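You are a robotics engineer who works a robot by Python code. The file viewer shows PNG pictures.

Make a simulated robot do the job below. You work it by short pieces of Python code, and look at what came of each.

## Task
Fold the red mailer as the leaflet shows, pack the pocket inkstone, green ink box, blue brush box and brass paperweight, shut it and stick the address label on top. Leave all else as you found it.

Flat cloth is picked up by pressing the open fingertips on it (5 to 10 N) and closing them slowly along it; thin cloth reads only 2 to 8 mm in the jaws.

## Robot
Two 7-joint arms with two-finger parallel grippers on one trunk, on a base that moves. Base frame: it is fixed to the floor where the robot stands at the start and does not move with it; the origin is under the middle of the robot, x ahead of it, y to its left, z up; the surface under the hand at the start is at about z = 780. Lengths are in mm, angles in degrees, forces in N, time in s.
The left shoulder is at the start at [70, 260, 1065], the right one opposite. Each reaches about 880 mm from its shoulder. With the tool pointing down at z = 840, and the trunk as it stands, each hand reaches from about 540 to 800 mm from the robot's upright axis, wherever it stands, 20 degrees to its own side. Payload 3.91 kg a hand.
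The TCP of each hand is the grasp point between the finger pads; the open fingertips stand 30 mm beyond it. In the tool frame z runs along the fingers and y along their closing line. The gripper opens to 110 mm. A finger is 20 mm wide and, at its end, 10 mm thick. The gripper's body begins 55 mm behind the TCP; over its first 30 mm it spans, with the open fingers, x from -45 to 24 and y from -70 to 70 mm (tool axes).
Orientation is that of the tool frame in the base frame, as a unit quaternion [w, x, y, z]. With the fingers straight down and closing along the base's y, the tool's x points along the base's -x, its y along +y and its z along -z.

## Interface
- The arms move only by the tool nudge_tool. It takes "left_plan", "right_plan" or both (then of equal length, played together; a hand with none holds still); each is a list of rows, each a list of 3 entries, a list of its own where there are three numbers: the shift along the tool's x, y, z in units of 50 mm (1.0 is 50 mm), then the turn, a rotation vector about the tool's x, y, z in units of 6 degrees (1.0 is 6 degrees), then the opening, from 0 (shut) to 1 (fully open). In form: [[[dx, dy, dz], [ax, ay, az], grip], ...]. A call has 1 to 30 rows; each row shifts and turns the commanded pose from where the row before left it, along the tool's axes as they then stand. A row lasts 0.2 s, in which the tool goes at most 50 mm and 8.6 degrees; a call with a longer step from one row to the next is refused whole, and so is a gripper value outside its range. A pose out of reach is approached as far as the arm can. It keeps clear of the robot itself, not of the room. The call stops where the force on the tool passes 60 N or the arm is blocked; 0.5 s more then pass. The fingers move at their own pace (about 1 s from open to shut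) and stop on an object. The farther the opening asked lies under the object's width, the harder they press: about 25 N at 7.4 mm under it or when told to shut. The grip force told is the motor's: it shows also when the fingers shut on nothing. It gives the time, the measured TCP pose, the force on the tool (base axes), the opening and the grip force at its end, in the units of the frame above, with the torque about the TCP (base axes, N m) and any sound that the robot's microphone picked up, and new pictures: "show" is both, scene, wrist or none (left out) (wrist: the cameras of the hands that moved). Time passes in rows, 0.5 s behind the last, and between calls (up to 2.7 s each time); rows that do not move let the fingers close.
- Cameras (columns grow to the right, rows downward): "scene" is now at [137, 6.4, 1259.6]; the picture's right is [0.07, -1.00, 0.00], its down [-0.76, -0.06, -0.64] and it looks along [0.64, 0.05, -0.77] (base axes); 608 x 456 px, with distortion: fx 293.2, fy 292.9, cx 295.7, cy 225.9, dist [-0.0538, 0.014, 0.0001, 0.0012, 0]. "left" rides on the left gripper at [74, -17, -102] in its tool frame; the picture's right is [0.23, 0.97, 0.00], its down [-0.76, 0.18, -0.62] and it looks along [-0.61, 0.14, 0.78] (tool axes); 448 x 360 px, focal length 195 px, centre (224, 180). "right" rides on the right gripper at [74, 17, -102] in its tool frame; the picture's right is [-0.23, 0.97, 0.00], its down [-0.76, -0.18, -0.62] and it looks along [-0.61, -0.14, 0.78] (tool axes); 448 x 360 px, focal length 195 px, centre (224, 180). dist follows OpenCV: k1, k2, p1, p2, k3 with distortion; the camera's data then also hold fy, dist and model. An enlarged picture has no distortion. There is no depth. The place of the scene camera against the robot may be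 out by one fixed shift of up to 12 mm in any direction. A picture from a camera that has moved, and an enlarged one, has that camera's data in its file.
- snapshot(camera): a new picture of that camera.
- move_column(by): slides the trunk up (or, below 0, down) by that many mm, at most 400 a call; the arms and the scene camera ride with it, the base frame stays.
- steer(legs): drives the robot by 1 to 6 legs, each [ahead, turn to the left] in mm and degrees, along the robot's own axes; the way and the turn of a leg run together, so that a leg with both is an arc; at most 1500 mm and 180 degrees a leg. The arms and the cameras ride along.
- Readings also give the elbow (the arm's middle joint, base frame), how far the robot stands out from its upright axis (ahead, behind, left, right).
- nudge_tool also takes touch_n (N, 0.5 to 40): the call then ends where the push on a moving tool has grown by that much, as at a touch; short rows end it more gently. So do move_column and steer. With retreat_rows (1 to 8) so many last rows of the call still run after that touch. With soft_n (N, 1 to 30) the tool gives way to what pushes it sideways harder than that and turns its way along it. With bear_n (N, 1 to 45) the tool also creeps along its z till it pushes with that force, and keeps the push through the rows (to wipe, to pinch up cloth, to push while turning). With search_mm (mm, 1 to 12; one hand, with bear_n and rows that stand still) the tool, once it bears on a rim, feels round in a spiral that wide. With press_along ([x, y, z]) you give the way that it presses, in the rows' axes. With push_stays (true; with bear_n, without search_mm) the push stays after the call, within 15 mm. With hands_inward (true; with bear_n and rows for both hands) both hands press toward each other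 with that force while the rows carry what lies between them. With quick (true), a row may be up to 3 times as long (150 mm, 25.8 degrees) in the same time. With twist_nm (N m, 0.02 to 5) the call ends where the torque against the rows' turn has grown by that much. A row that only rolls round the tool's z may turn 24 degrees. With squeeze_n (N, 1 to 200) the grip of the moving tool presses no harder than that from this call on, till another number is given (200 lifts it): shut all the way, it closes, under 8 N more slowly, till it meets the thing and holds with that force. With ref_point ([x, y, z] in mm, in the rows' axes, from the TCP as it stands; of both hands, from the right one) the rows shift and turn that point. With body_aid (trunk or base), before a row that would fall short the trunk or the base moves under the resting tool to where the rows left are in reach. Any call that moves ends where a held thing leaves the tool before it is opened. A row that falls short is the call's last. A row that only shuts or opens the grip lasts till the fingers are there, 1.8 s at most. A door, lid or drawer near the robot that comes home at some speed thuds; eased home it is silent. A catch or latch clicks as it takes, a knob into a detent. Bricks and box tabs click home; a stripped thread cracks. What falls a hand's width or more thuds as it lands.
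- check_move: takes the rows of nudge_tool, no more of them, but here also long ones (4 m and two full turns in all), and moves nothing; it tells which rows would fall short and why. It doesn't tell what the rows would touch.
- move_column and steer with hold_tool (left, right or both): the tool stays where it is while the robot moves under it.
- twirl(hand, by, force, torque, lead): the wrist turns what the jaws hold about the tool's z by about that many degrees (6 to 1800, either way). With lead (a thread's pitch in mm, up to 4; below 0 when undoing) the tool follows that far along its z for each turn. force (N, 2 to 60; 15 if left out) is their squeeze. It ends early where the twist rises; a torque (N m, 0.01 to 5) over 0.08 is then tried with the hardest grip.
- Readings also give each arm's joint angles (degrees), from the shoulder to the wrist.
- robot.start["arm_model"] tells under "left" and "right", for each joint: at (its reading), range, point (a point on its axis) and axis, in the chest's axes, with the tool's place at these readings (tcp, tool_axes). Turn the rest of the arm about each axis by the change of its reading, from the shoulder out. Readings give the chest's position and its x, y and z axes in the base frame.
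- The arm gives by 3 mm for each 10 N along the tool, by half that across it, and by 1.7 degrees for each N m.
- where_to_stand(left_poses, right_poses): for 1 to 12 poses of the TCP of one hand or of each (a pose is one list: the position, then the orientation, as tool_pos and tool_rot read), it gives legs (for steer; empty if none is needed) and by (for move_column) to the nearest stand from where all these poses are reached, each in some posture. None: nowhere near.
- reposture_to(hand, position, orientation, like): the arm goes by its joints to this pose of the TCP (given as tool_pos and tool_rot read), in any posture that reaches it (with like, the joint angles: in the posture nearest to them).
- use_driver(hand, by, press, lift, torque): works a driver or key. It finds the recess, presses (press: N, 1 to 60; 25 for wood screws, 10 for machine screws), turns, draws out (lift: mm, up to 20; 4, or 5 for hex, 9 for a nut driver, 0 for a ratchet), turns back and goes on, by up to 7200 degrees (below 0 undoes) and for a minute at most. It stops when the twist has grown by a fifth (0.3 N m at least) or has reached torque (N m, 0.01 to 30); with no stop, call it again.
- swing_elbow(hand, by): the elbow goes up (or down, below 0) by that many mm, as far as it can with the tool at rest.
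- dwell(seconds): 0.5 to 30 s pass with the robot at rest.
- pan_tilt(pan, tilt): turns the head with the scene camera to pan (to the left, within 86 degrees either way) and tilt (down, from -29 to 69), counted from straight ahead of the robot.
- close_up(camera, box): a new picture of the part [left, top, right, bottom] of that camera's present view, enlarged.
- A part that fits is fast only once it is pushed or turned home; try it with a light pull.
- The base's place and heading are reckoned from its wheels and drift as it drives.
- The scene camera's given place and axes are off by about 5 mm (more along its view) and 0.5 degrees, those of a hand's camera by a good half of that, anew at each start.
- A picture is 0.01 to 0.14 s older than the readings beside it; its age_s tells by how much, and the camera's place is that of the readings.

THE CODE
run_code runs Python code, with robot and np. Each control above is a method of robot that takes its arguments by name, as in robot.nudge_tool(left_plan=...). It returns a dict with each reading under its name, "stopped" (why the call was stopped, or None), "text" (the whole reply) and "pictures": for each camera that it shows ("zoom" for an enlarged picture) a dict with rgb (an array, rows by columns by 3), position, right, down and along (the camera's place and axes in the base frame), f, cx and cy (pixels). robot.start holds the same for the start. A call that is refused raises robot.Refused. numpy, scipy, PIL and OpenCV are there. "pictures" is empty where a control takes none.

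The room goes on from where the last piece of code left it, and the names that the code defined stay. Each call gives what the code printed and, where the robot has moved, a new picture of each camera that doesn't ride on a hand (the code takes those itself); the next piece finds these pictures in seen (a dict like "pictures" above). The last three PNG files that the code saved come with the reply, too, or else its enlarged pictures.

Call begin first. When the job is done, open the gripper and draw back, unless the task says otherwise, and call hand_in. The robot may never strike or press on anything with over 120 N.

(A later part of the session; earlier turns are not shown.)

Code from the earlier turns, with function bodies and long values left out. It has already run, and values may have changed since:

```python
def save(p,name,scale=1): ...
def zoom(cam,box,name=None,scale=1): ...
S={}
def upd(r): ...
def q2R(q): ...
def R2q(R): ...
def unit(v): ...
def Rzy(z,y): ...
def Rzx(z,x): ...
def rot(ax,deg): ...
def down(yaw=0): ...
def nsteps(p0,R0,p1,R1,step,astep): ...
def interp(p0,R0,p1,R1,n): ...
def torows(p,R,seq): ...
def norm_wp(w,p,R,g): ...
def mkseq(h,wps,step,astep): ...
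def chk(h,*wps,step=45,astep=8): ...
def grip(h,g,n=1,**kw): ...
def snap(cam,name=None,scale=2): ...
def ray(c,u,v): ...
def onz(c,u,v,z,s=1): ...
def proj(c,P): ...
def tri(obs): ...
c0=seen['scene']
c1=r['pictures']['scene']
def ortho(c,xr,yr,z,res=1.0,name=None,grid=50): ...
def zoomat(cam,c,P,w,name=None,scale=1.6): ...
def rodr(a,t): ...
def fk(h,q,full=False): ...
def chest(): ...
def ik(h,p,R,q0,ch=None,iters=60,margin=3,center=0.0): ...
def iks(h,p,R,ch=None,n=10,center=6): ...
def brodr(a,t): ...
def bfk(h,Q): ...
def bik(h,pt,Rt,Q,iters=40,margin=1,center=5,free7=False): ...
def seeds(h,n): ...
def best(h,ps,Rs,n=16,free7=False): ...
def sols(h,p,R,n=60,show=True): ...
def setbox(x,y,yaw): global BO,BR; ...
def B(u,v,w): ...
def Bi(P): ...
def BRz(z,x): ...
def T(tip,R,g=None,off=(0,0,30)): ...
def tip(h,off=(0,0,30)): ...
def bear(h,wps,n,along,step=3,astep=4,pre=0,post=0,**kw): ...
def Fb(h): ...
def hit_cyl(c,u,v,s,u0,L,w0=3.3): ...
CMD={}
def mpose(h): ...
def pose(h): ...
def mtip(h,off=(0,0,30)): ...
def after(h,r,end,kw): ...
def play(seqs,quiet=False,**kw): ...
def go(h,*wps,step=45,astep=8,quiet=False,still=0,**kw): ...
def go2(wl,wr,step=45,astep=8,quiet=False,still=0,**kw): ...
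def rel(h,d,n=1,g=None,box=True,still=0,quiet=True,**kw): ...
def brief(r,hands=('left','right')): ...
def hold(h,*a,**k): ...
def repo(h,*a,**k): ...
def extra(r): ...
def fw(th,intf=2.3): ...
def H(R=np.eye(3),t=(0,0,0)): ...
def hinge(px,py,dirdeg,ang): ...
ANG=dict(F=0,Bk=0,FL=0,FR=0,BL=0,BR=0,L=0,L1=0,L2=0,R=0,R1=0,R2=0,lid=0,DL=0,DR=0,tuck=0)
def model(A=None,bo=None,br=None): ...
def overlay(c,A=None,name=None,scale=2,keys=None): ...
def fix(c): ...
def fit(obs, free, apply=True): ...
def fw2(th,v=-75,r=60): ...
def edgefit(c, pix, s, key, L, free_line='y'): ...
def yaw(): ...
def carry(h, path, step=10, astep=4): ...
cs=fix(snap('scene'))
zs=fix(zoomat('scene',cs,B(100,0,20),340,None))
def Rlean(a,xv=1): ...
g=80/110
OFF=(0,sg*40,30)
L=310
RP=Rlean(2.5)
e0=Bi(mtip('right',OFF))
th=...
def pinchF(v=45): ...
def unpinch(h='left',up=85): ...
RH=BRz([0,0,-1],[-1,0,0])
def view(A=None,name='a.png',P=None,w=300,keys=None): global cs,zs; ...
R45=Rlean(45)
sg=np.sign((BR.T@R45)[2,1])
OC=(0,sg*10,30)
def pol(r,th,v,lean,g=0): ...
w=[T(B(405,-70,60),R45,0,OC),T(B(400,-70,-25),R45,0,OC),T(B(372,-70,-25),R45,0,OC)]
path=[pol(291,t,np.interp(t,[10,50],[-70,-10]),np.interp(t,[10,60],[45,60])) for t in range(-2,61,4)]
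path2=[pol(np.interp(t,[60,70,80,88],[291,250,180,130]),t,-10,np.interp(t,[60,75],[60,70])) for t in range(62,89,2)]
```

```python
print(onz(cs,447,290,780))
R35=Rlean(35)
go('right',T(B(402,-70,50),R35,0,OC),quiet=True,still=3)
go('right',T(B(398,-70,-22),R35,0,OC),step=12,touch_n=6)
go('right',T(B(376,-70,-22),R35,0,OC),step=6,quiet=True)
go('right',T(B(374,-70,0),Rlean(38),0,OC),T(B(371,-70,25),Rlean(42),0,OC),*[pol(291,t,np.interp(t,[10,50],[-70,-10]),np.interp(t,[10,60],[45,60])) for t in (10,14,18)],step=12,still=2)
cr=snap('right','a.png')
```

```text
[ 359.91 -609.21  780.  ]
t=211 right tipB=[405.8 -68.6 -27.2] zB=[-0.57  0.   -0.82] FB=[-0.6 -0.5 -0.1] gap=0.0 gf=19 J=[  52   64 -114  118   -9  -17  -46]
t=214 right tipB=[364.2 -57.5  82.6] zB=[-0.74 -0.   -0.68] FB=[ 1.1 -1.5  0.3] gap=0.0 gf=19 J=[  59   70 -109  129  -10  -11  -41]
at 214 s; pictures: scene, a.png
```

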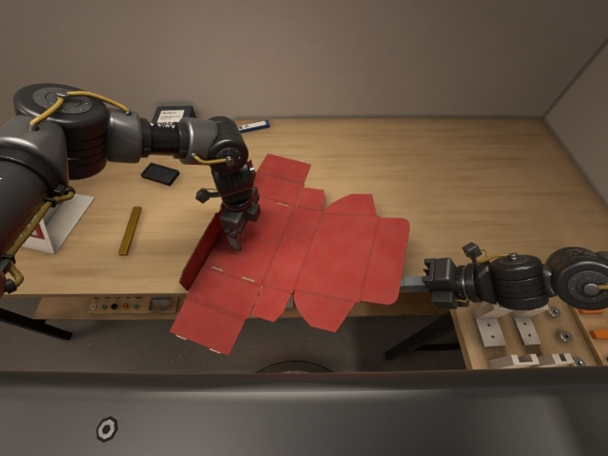

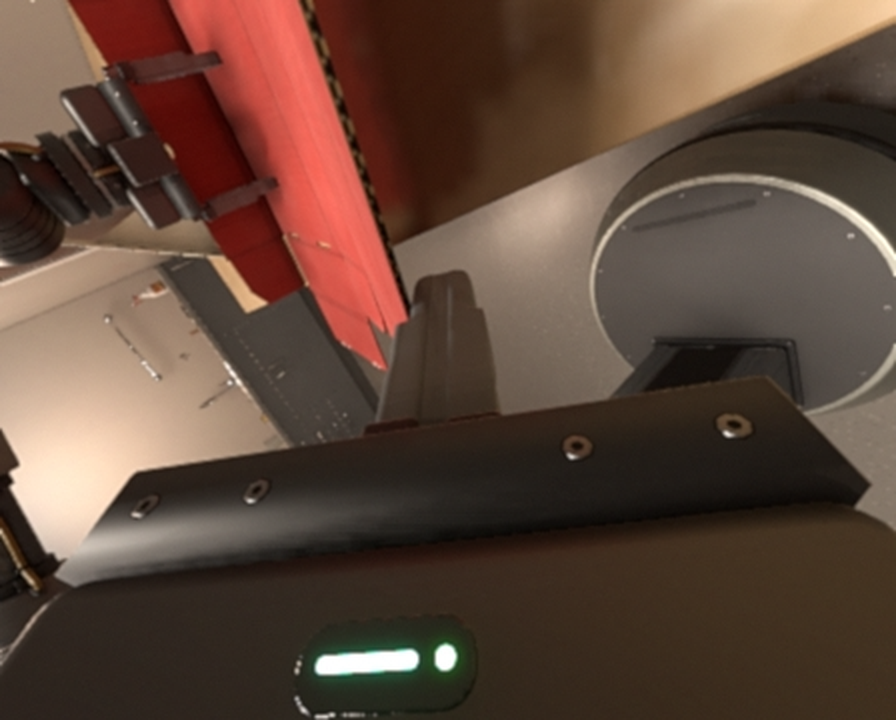

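```python
go('right',*[pol(290,t,np.interp(t,[10,50],[-70,-10]),np.interp(t,[10,60],[45,60])) for t in range(22,61,4)],step=22,still=2)
view(dict(Bk=52,lid=12),'a.png',P=B(100,0,120),w=340)
r=go('right',*path2,step=16,still=2)
view(dict(Bk=86,lid=5),'b.png',P=B(60,0,140),w=340);
```

```text
t=217 right tipB=[242.2  -7.9 238.4] zB=[-0.86  0.   -0.51] FB=[ 1.5 -0.4  0.5] gap=0.0 gf=19 J=[  78   60 -101  134  -18  -11  -15]
t=221 right tipB=[ 92.4  -9.  123.1] zB=[-0.94  0.   -0.34] FB=[1.3 0.7 3.3] gap=0.0 gf=18 J=[  56   35 -100  108    4  -10  -34]
at 221 s; pictures: scene, a.png, b.png
```

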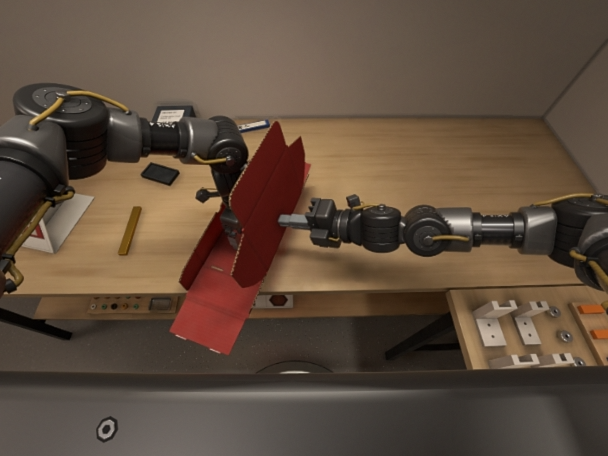

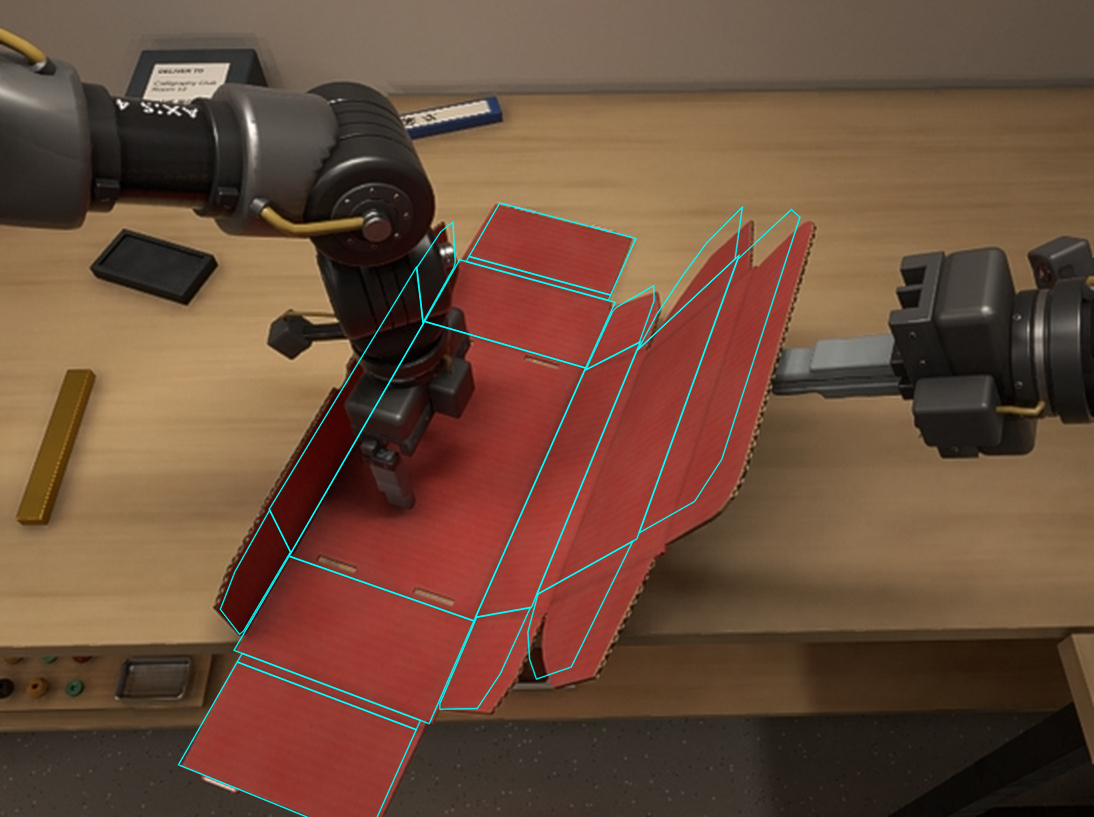

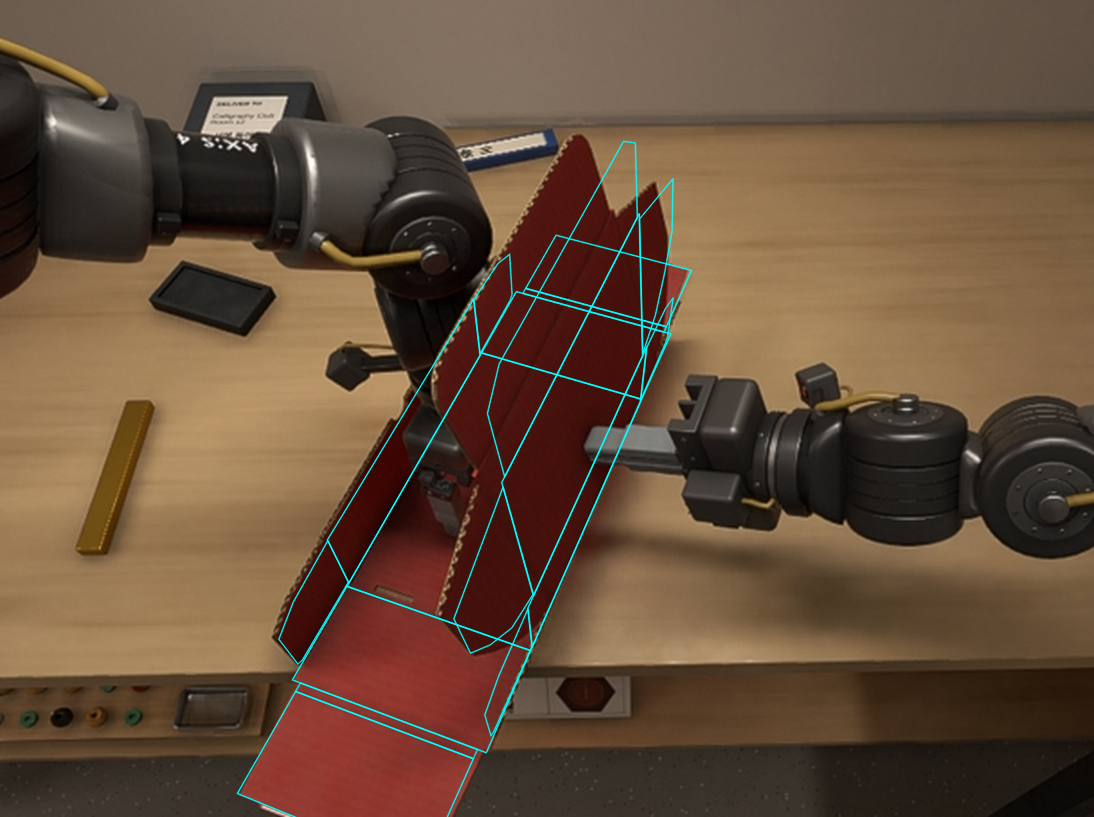

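```python
ANG.update(Bk=86,lid=10,tuck=3)
fit([(zs,441,613,1.8,'DR',4),(zs,656,183,1.8,'DL',4),(zs,473,474,1.8,'lid',1),(zs,611,213,1.8,'lid',2),(zs,434,378,1.8,'tuck',2),(zs,572,138,1.8,'tuck',3)],['Bk','lid','tuck'])
go('right',*[pol(140,t,-10,75) for t in range(84,54,-5)],T(B(200,-10,115),Rlean(78),0,OC),T(B(290,-10,115),Rlean(78),0,OC),step=16,still=3)
view(dict(Bk=50,lid=5),'a.png',P=B(100,0,120),w=340);
cr=snap('right'); overlay(cr,dict(Bk=50,lid=5),'b.png');
```

```text
{'Bk': 72.5, 'lid': 33.0, 'tuck': -2.8} res [ 3.5  0.6  3.6  2.5 10.4  3.2]
t=225 right tipB=[293.1 -12.4 105.5] zB=[-0.98 -0.   -0.21] FB=[-0.2  0.   0.1] gap=0.0 gf=18 J=[  46   61 -104  111   16   19  -44]
at 225 s; pictures: scene, a.png, b.png
```

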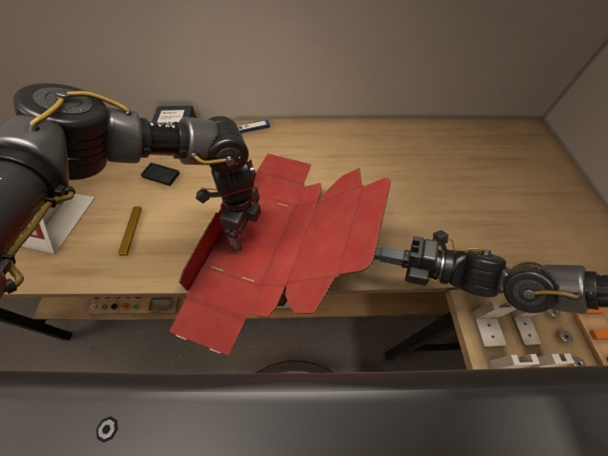

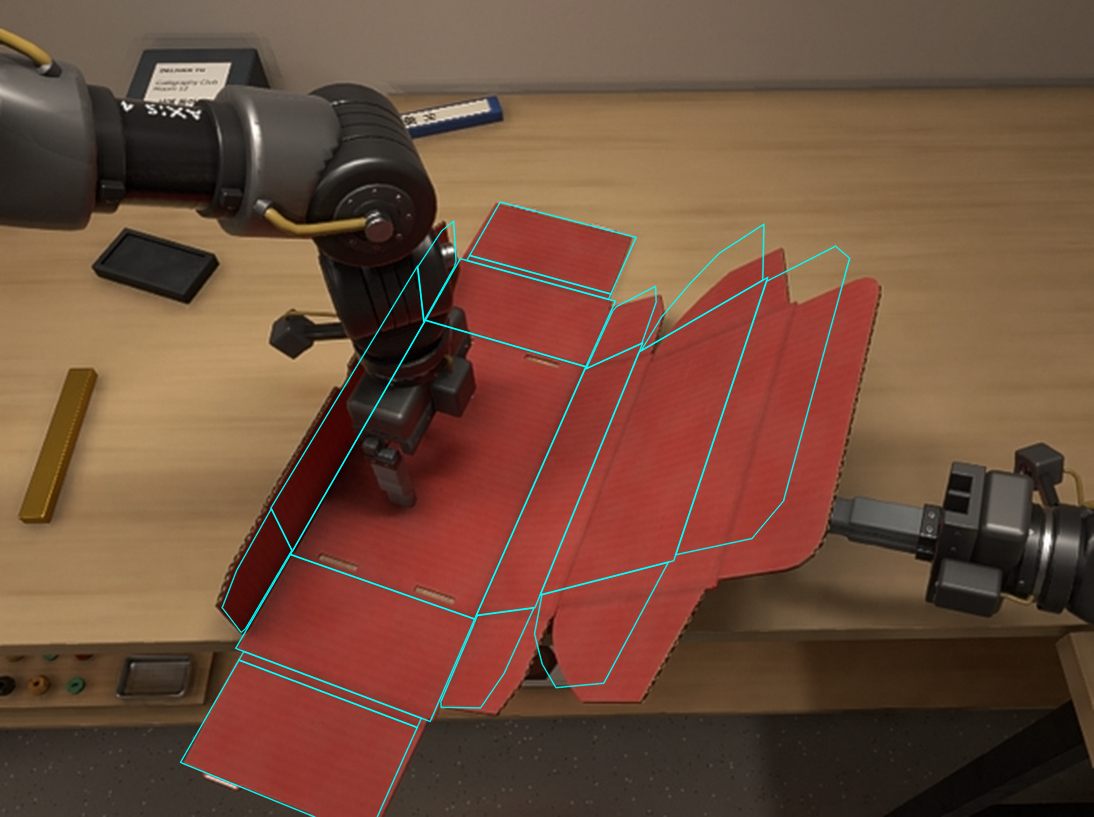

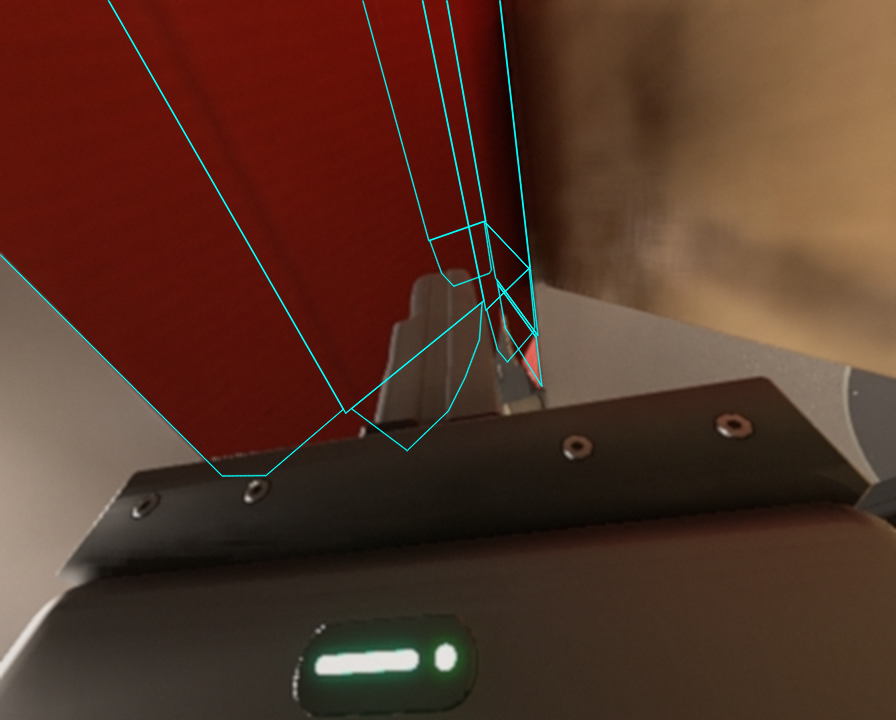

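```python
ANG.update(Bk=40,lid=5,tuck=0)
fit([(zs,641,701,1.8,'DR',4),(zs,584,702,1.8,'DR',3),(zs,783,250,1.8,'DL',4),(zs,718,585,1.8,'lid',1),(zs,793,303,1.8,'lid',2),(zs,497,713,1.8,'BR',3),(zs,659,296,1.8,'BL',3),(zs,824,545,1.8,'tuck',2),(zs,880,291,1.8,'tuck',3)],['Bk','lid','tuck'])
```

```text
{'Bk': 39.2, 'lid': 9.4, 'tuck': 0.6} res [2.9 1.7 2.7 5.3 2.4 3.3 4.  4.7 2.6]
at 225 s; pictures: none, as the robot has not moved
```

```python
LT=tri([(c0,88,121),(c1,11,208)]); print('leaflet top corner',LT)
def links(h,q=None):
    cp,cR=chest(); p,R,P,A=fk(h,S[h+'_joint angles'] if q is None else q,True); return P@cR.T+cp
a=np.radians(62); RBr=BRz([np.sin(a),0,-np.cos(a)],[0,0,1])
wb=T(B(-90,0,13),RBr,100/110)
sols('left',*wb[:2])
chk('left',T(B(-15,0,110),RH),T(B(-150,0,120),BRz([0,0,-1],[0,1,0])),T(B(-130,0,80),BRz([.5,0,-.87],[1,0,0])),wb,step=150,astep=25)
```

```text
leaflet top corner [ 595.26  343.26 1059.74]
    21 [  65   23 -125   35   -7   78 -141] elbow [ 388.  144. 1106.] w5 [568. 142. 956.]
    16 [  63   23 -131   32   21   79 -116] elbow [ 380.  144. 1091.] w5 [552. 158. 933.]
    6 [  49    6   68   13  -40 -108   82] elbow [ 360.   92. 1037.] w5 [540. 137. 895.]
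every row is in reach
at 225 s; pictures: scene
```

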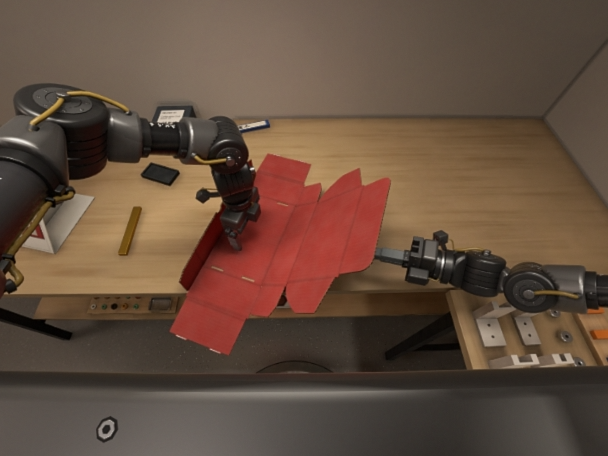

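```python
def lidpt(th,lid,s,v,lean,gap=0):
    t=np.radians(th); l=np.radians(th+lid)
    return T(B(80+80.3*np.cos(t)+s*np.cos(l)+(3.3+gap)*np.sin(l),v,3.3+80.3*np.sin(t)+s*np.sin(l)-(3.3+gap)*np.cos(l)),Rlean(lean),0,OC)
go('right',T(B(250,0,85),Rlean(80),0,OC),lidpt(39,9,25,0,80,4),step=15,still=1)
rel('left',[0,0,105],n=4)
go('left',T(B(-150,0,120),BRz([0,0,-1],[0,1,0])),T(B(-130,0,80),BRz([.5,0,-.87],[1,0,0])),T(B(-105,0,14),RBr,100/110),still=2)
cl=snap('left'); overlay(cl,None,'b.png');
view(None,'a.png',P=B(20,0,60),w=340);
```

```text
t=227 right tipB=[165.    0.7  58.1] zB=[-0.99  0.   -0.17] FB=[ 1.1 -0.  -1.4] gap=0.0 gf=18 J=[  44   40 -101   95   18   14  -42]
t=235 left tipB=[-106.9   -1.5    9. ] zB=[ 0.89  0.   -0.46] FB=[-1.4  1.2  2.6] gap=99.2 gf=0 J=[  64   21 -124   29  -14   83 -147]
at 235 s; pictures: scene, b.png, a.png
```

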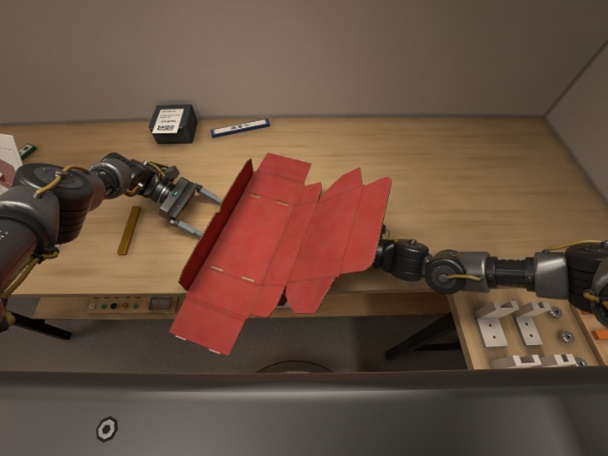

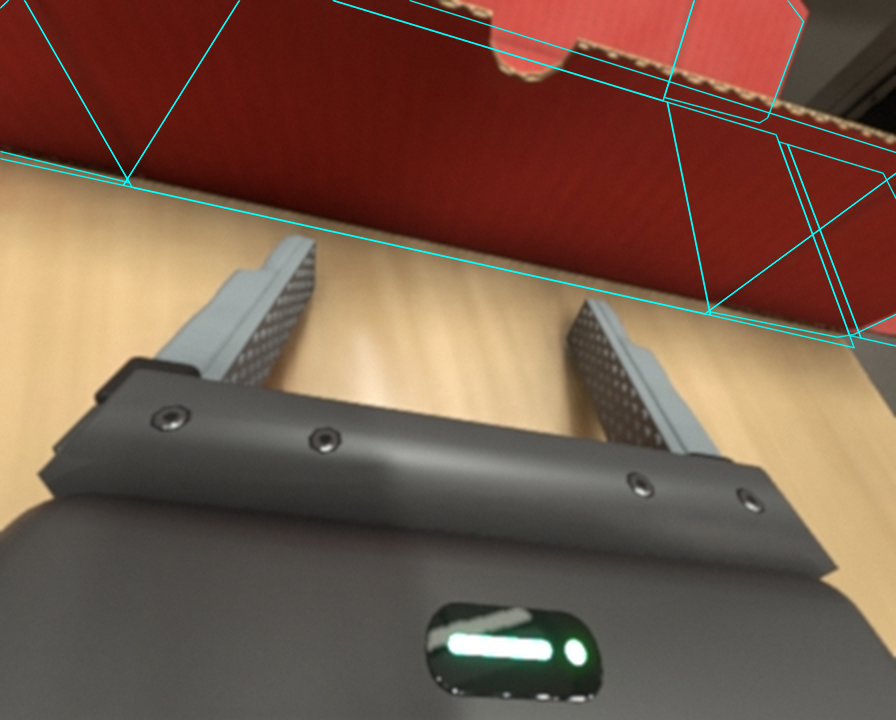

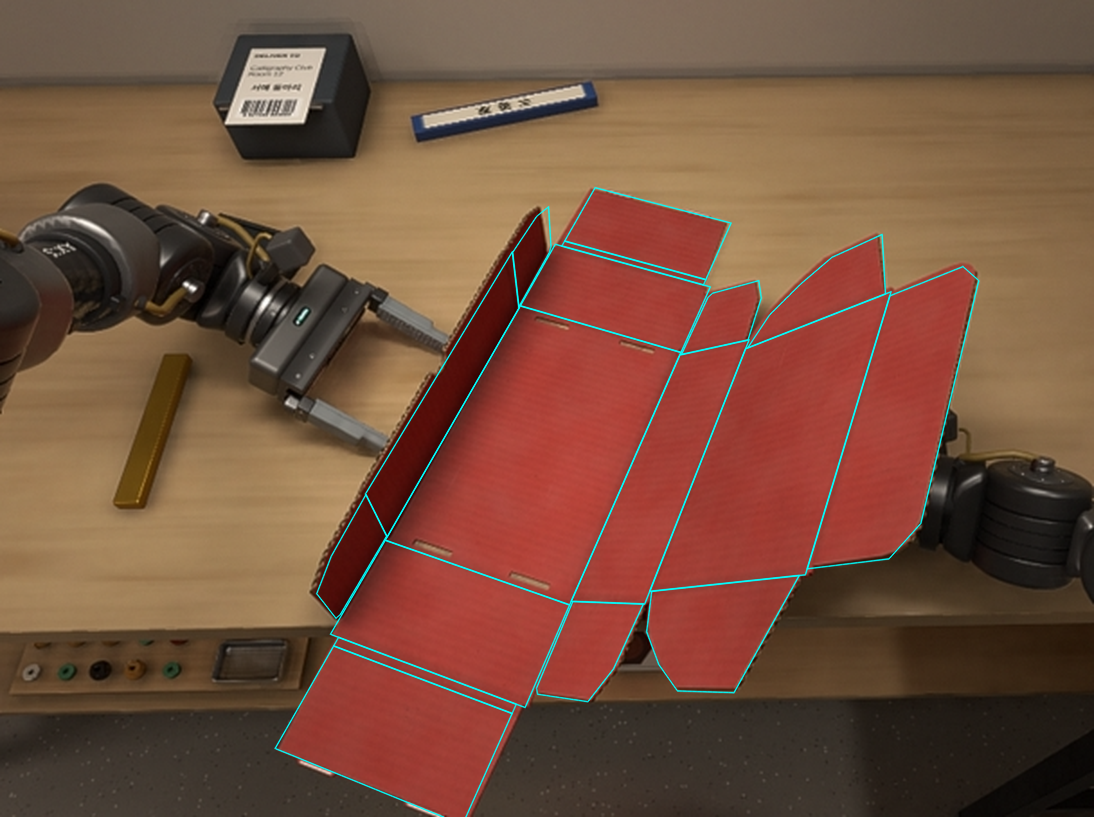

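```python
CMD.pop('left',None)
go('left',T(B(-100,0,14),RBr),quiet=True,still=2)
go('left',T(B(-88.5,0,13),RBr),step=4,still=2)
seq=[lidpt(t,np.interp(t,[39,70],[10,18]),25,0,np.interp(t,[39,90],[80,65])) for t in range(42,91,3)]
go('right',*seq[:9],still=2)
view(dict(Bk=66,lid=17),'a.png',P=B(20,0,100),w=340)
go('right',*seq[9:],still=2)
view(dict(Bk=90,lid=18),'b.png',P=B(20,0,100),w=340);
```

```text
t=237 left tipB=[-87.2   0.5  12.9] zB=[ 0.88  0.   -0.47] FB=[-0.   0.4 -0.1] gap=99.3 gf=0 J=[  67   24 -123   38  -16   75 -148]
t=240 right tipB=[121.5   1.4  89.8] zB=[-0.95  0.01 -0.31] FB=[ 1.8  1.8 -0.1] gap=0.0 gf=19 J=[  52   38 -100  104    8   -2  -38]
t=242 right tipB=[80.9  1.4 96.4] zB=[-0.91  0.   -0.43] FB=[1.4 0.6 0.1] gap=0.0 gf=18 J=[ 58  32 -99 104  -2 -12 -31]
at 242 s; pictures: scene, a.png, b.png
```

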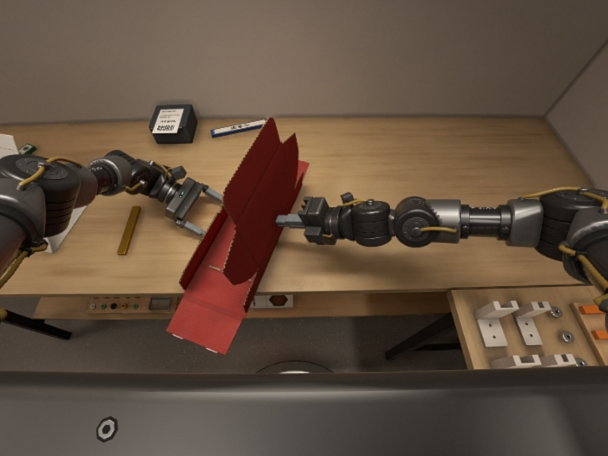

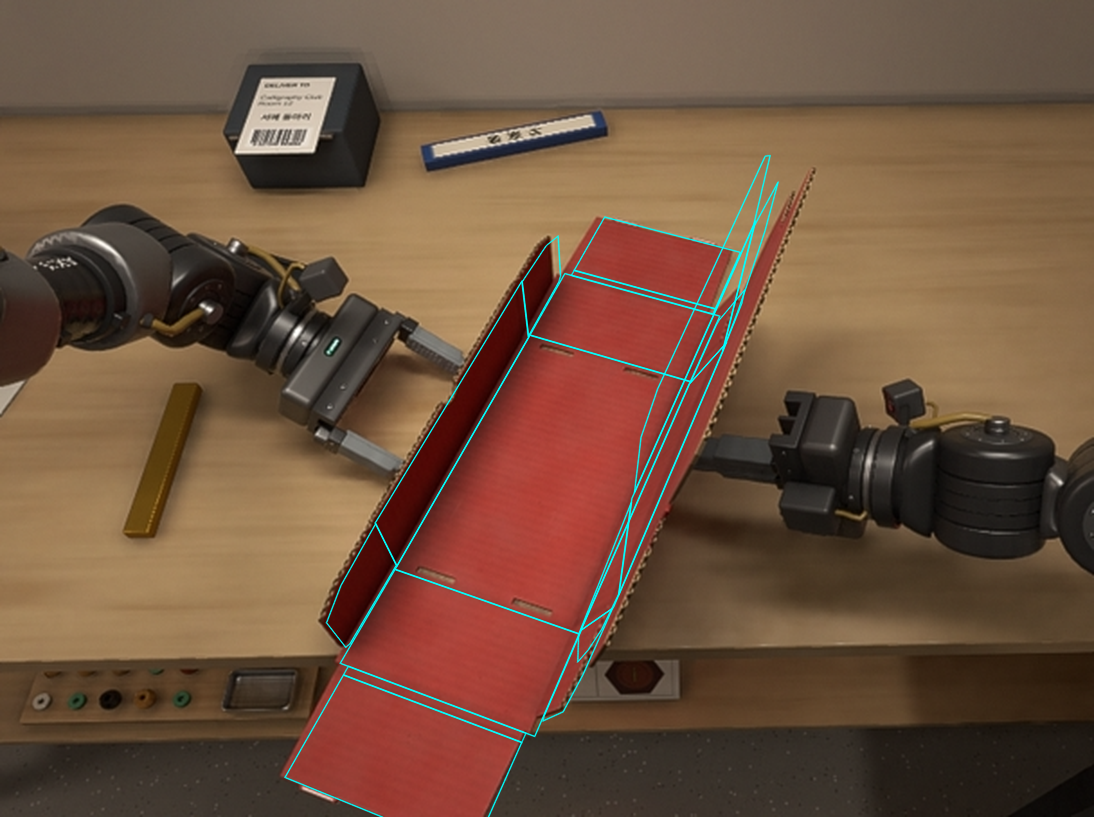

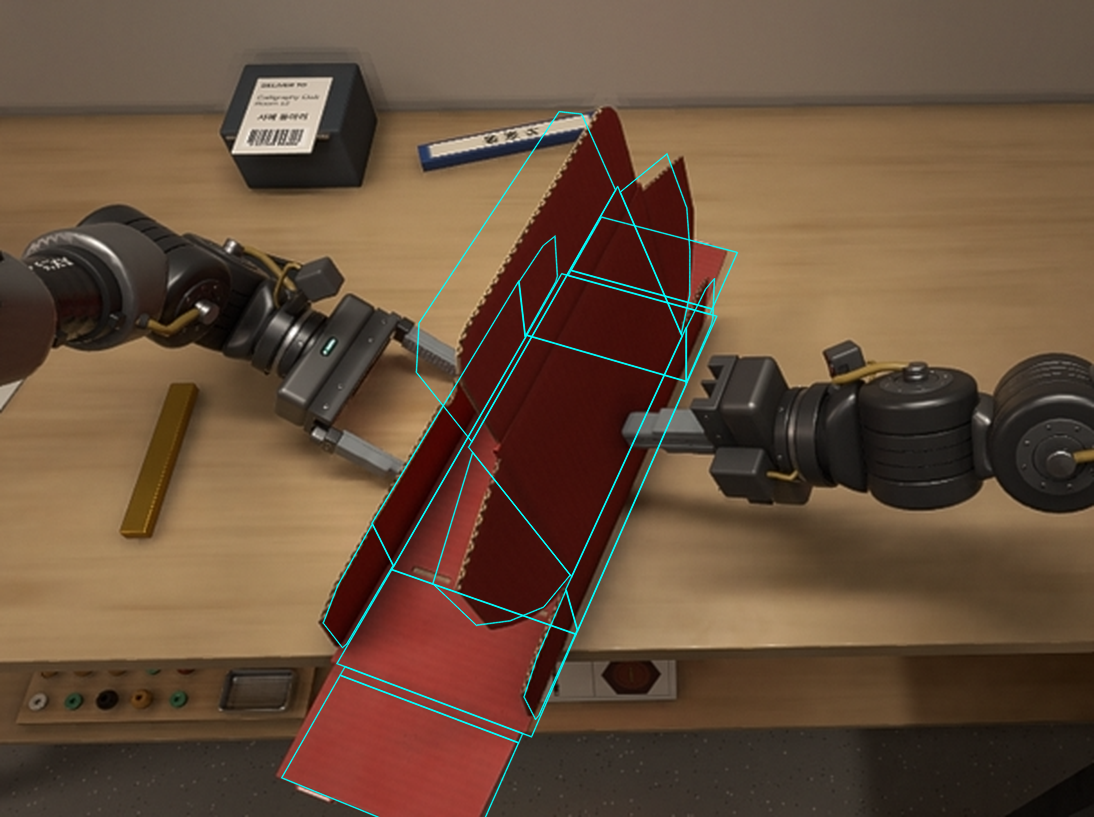

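```python
seq=[lidpt(93,13,15,0,65),lidpt(96,12,5,0,65)]+[pol(r_,t,0,min(65,177-t)) for t,r_ in((99,77),(102,73),(105,71),(109,70),(113,70),(117,70),(121,70))]
go('right',*seq,still=2); print(Fb('left'))
view(dict(Bk=121,lid=12),'a.png',P=B(20,0,100),w=340)
go('right',*[pol(70,t,0,177-t) for t in(124,127,130)],still=2); print(Fb('left'))
view(dict(Bk=130,lid=12),'b.png',P=B(20,0,100),w=340);
```

```text
t=244 right tipB=[51.2  1.  56. ] zB=[-0.83  0.   -0.56] FB=[1.1 1.1 1.6] gap=0.0 gf=18 J=[  60   24 -101   97  -10  -16  -26]
[-3.13 -0.18  1.  ]
t=245 right tipB=[44.   0.5 51.1] zB=[-0.73  0.   -0.68] FB=[ 2.6 -0.8  0.2] gap=0.0 gf=19 J=[  65   20 -101   96  -21  -20  -17]
[-1.94  0.36  0.3 ]
at 245 s; pictures: scene, a.png, b.png
```

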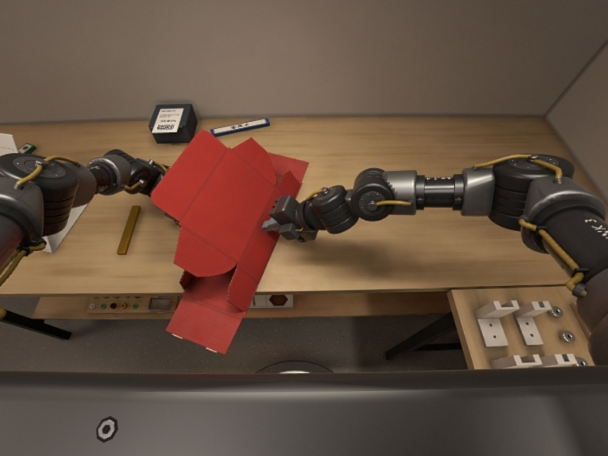

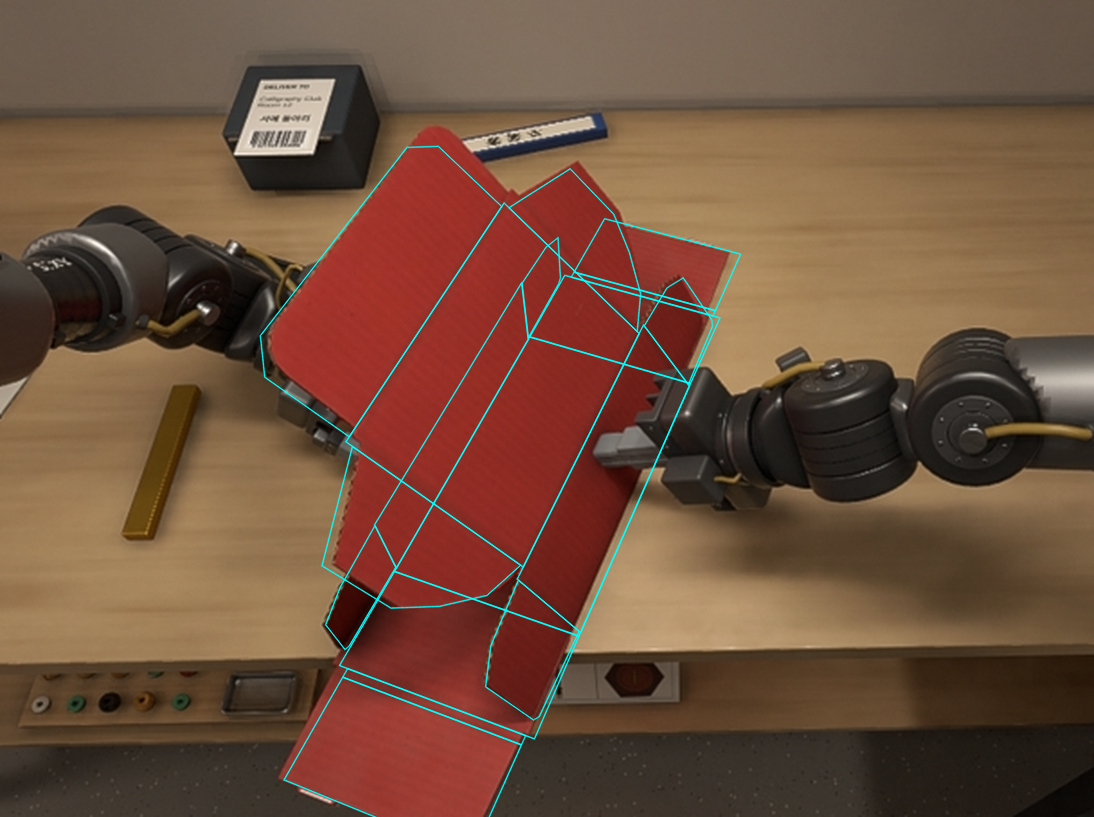

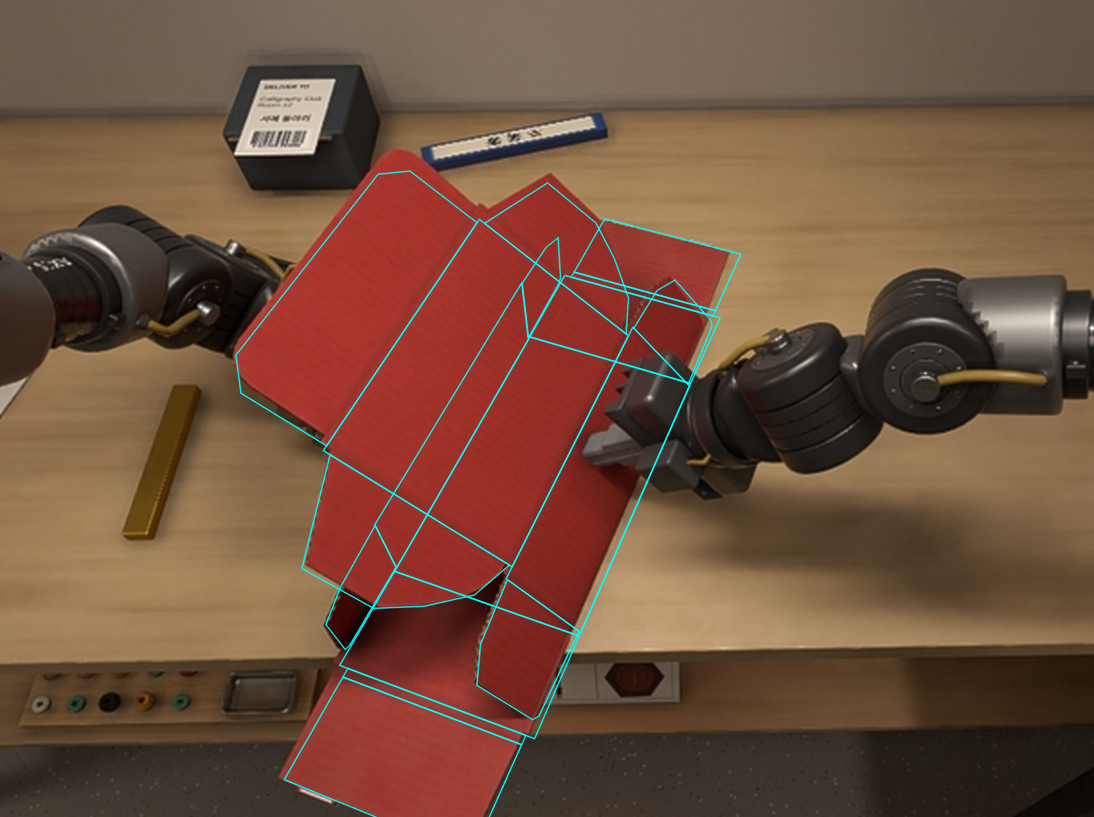

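```python
go('right',*[pol(70,t,0,min(70,177-t)) for t in range(125,74,-5)],T(B(140,0,70),Rlean(72),0,OC),still=3)
view(dict(Bk=84,lid=10),'a.png',P=B(20,0,100),w=340)
cr=snap('right'); overlay(cr,dict(Bk=84,lid=10),'b.png');
```

```text
t=249 right tipB=[142.4  -0.2  61.3] zB=[-0.95 -0.   -0.31] FB=[-0.4 -0.1 -0.2] gap=0.0 gf=18 J=[  50   39 -102  101   10    2  -40]
at 249 s; pictures: scene, a.png, b.png
```

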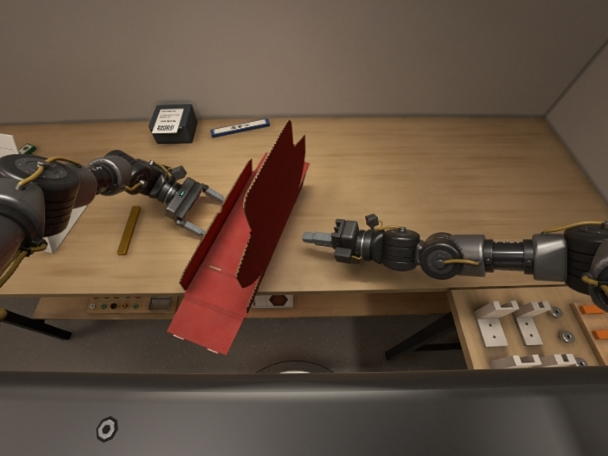

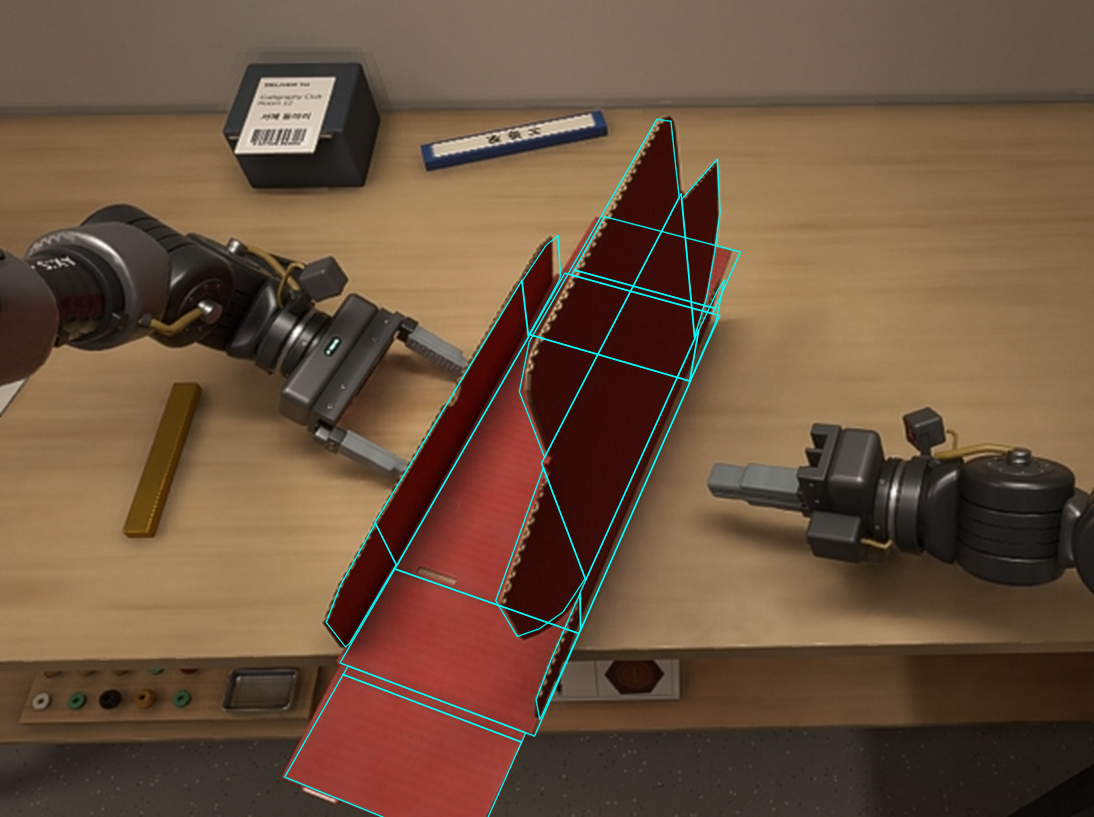

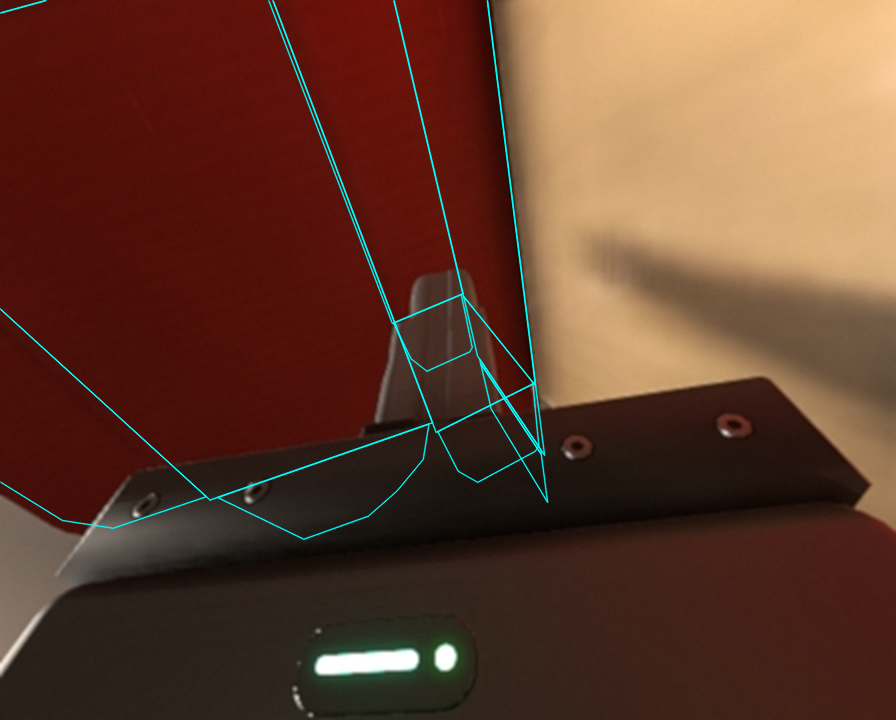

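```python
import inspect
_model=model
def model(A=None,bo=None,br=None):
    bo=BO if bo is None else bo
    return _model(A,bo+np.array([0,0,-1.5]),br)
ANG.update(Bk=84,lid=9,tuck=0,F=95)
go('right',T(B(260,0,140),Rlean(50),0,OC),quiet=True)
go('right',T([520,-680,1020],Rzx([0,0.5,-1],[1,0,0])),quiet=True)
go('left',T(B(-115,0,30),RBr),T(B(-140,0,100),BRz([.5,0,-.87],[1,0,0]),36/110),T(B(-130,30,125),BRz([0,0,-1],[0,1,0])),quiet=True,still=1)
view(None,'b.png',P=B(20,0,60),w=340)
go('left',T(B(-79,60,120),BRz([0,0,-1],[0,1,0])),still=2)
cl=snap('left'); overlay(cl,None,'a.png');
```

```text
t=258 left tipB=[-77.1  61.5 118.8] zB=[-0.   -0.01 -1.  ] FB=[ 1.  -0.4 -0.2] gap=36.6 gf=0 J=[  94   13 -116   72  -68   11  -49]
at 258 s; pictures: scene, b.png, a.png
```

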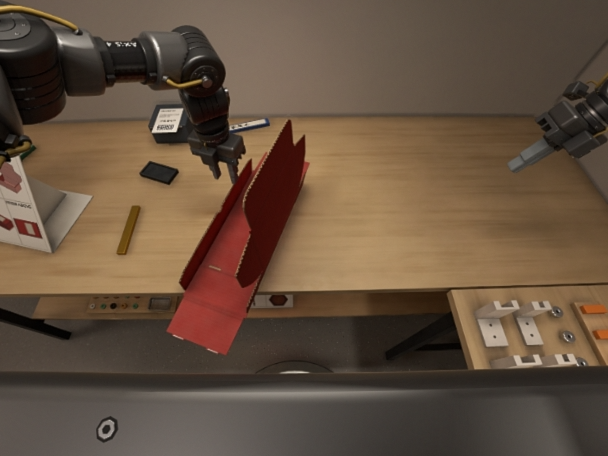

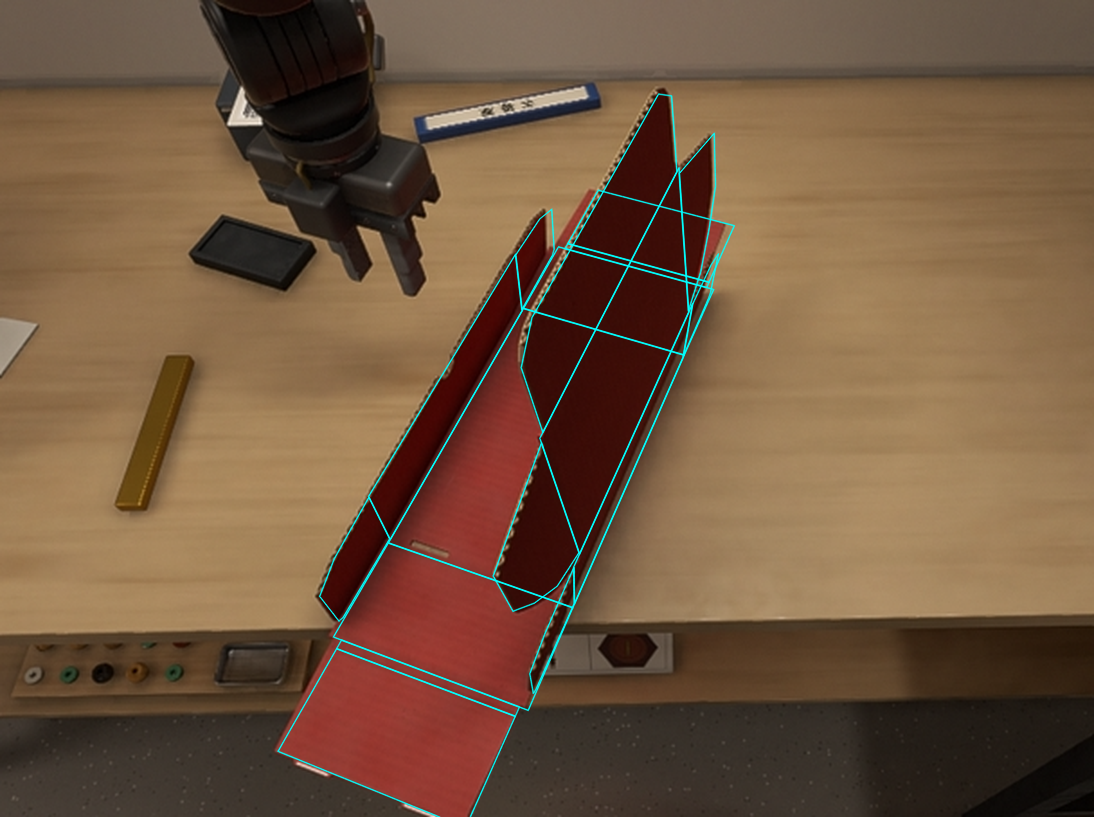

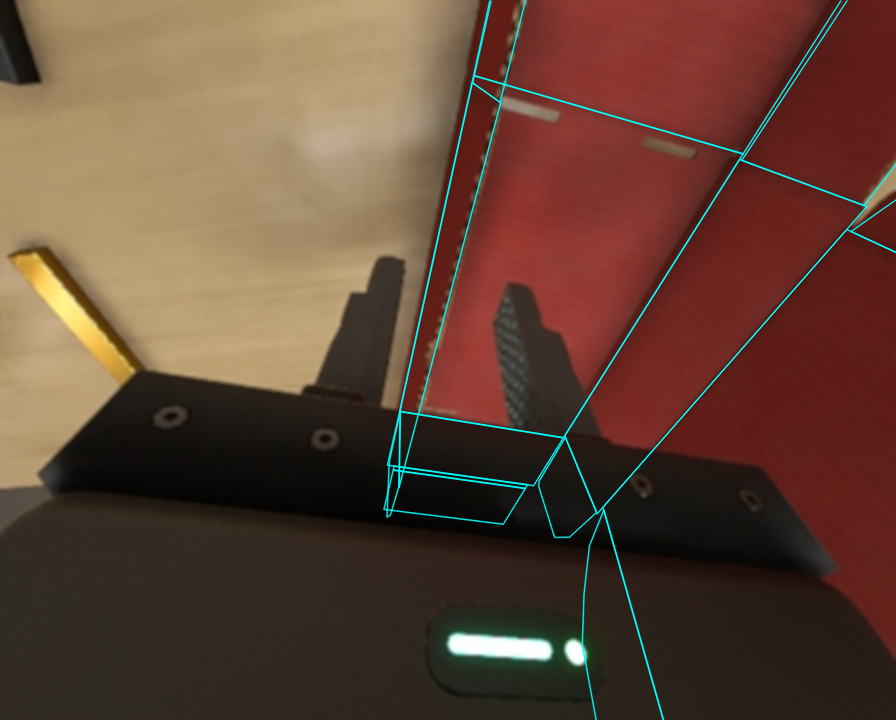

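```python
P=B(-1,0,0); setbox(P[0],P[1],-110)
go('left',T(B(-80,60,40),BRz([0,0,-1],[0,1,0])),step=25,still=1,quiet=True)
go('left',T(B(-80,60,14),BRz([0,0,-1],[0,1,0])),step=10,still=1,quiet=True)
grip('left',0)
w=carry('left',[(540,-230,-60),(560,-300,0)],step=14,astep=4)
chk('left',*w[::2])
go('left',*w,step=25,astep=5,still=2); setbox(560,-300,0); ANG['F']=90
view(None,'b.png',P=B(0,0,100),w=340);
```

```text
t=262 left tipB=[-78.7  61.5  14. ] zB=[-0. -0. -1.] FB=[-0.5  0.3 -0.2] gap=2.7 gf=25 J=[  83   10 -119   61  -60    8  -54]
every row is in reach
t=268 left tipB=[116.9   1.3  14.9] zB=[-0. -0. -1.] FB=[ 0.6 -0.2  1.2] gap=2.7 gf=25 J=[  75   -2 -104   76  -74  -11   79]
at 268 s; pictures: scene, b.png
```

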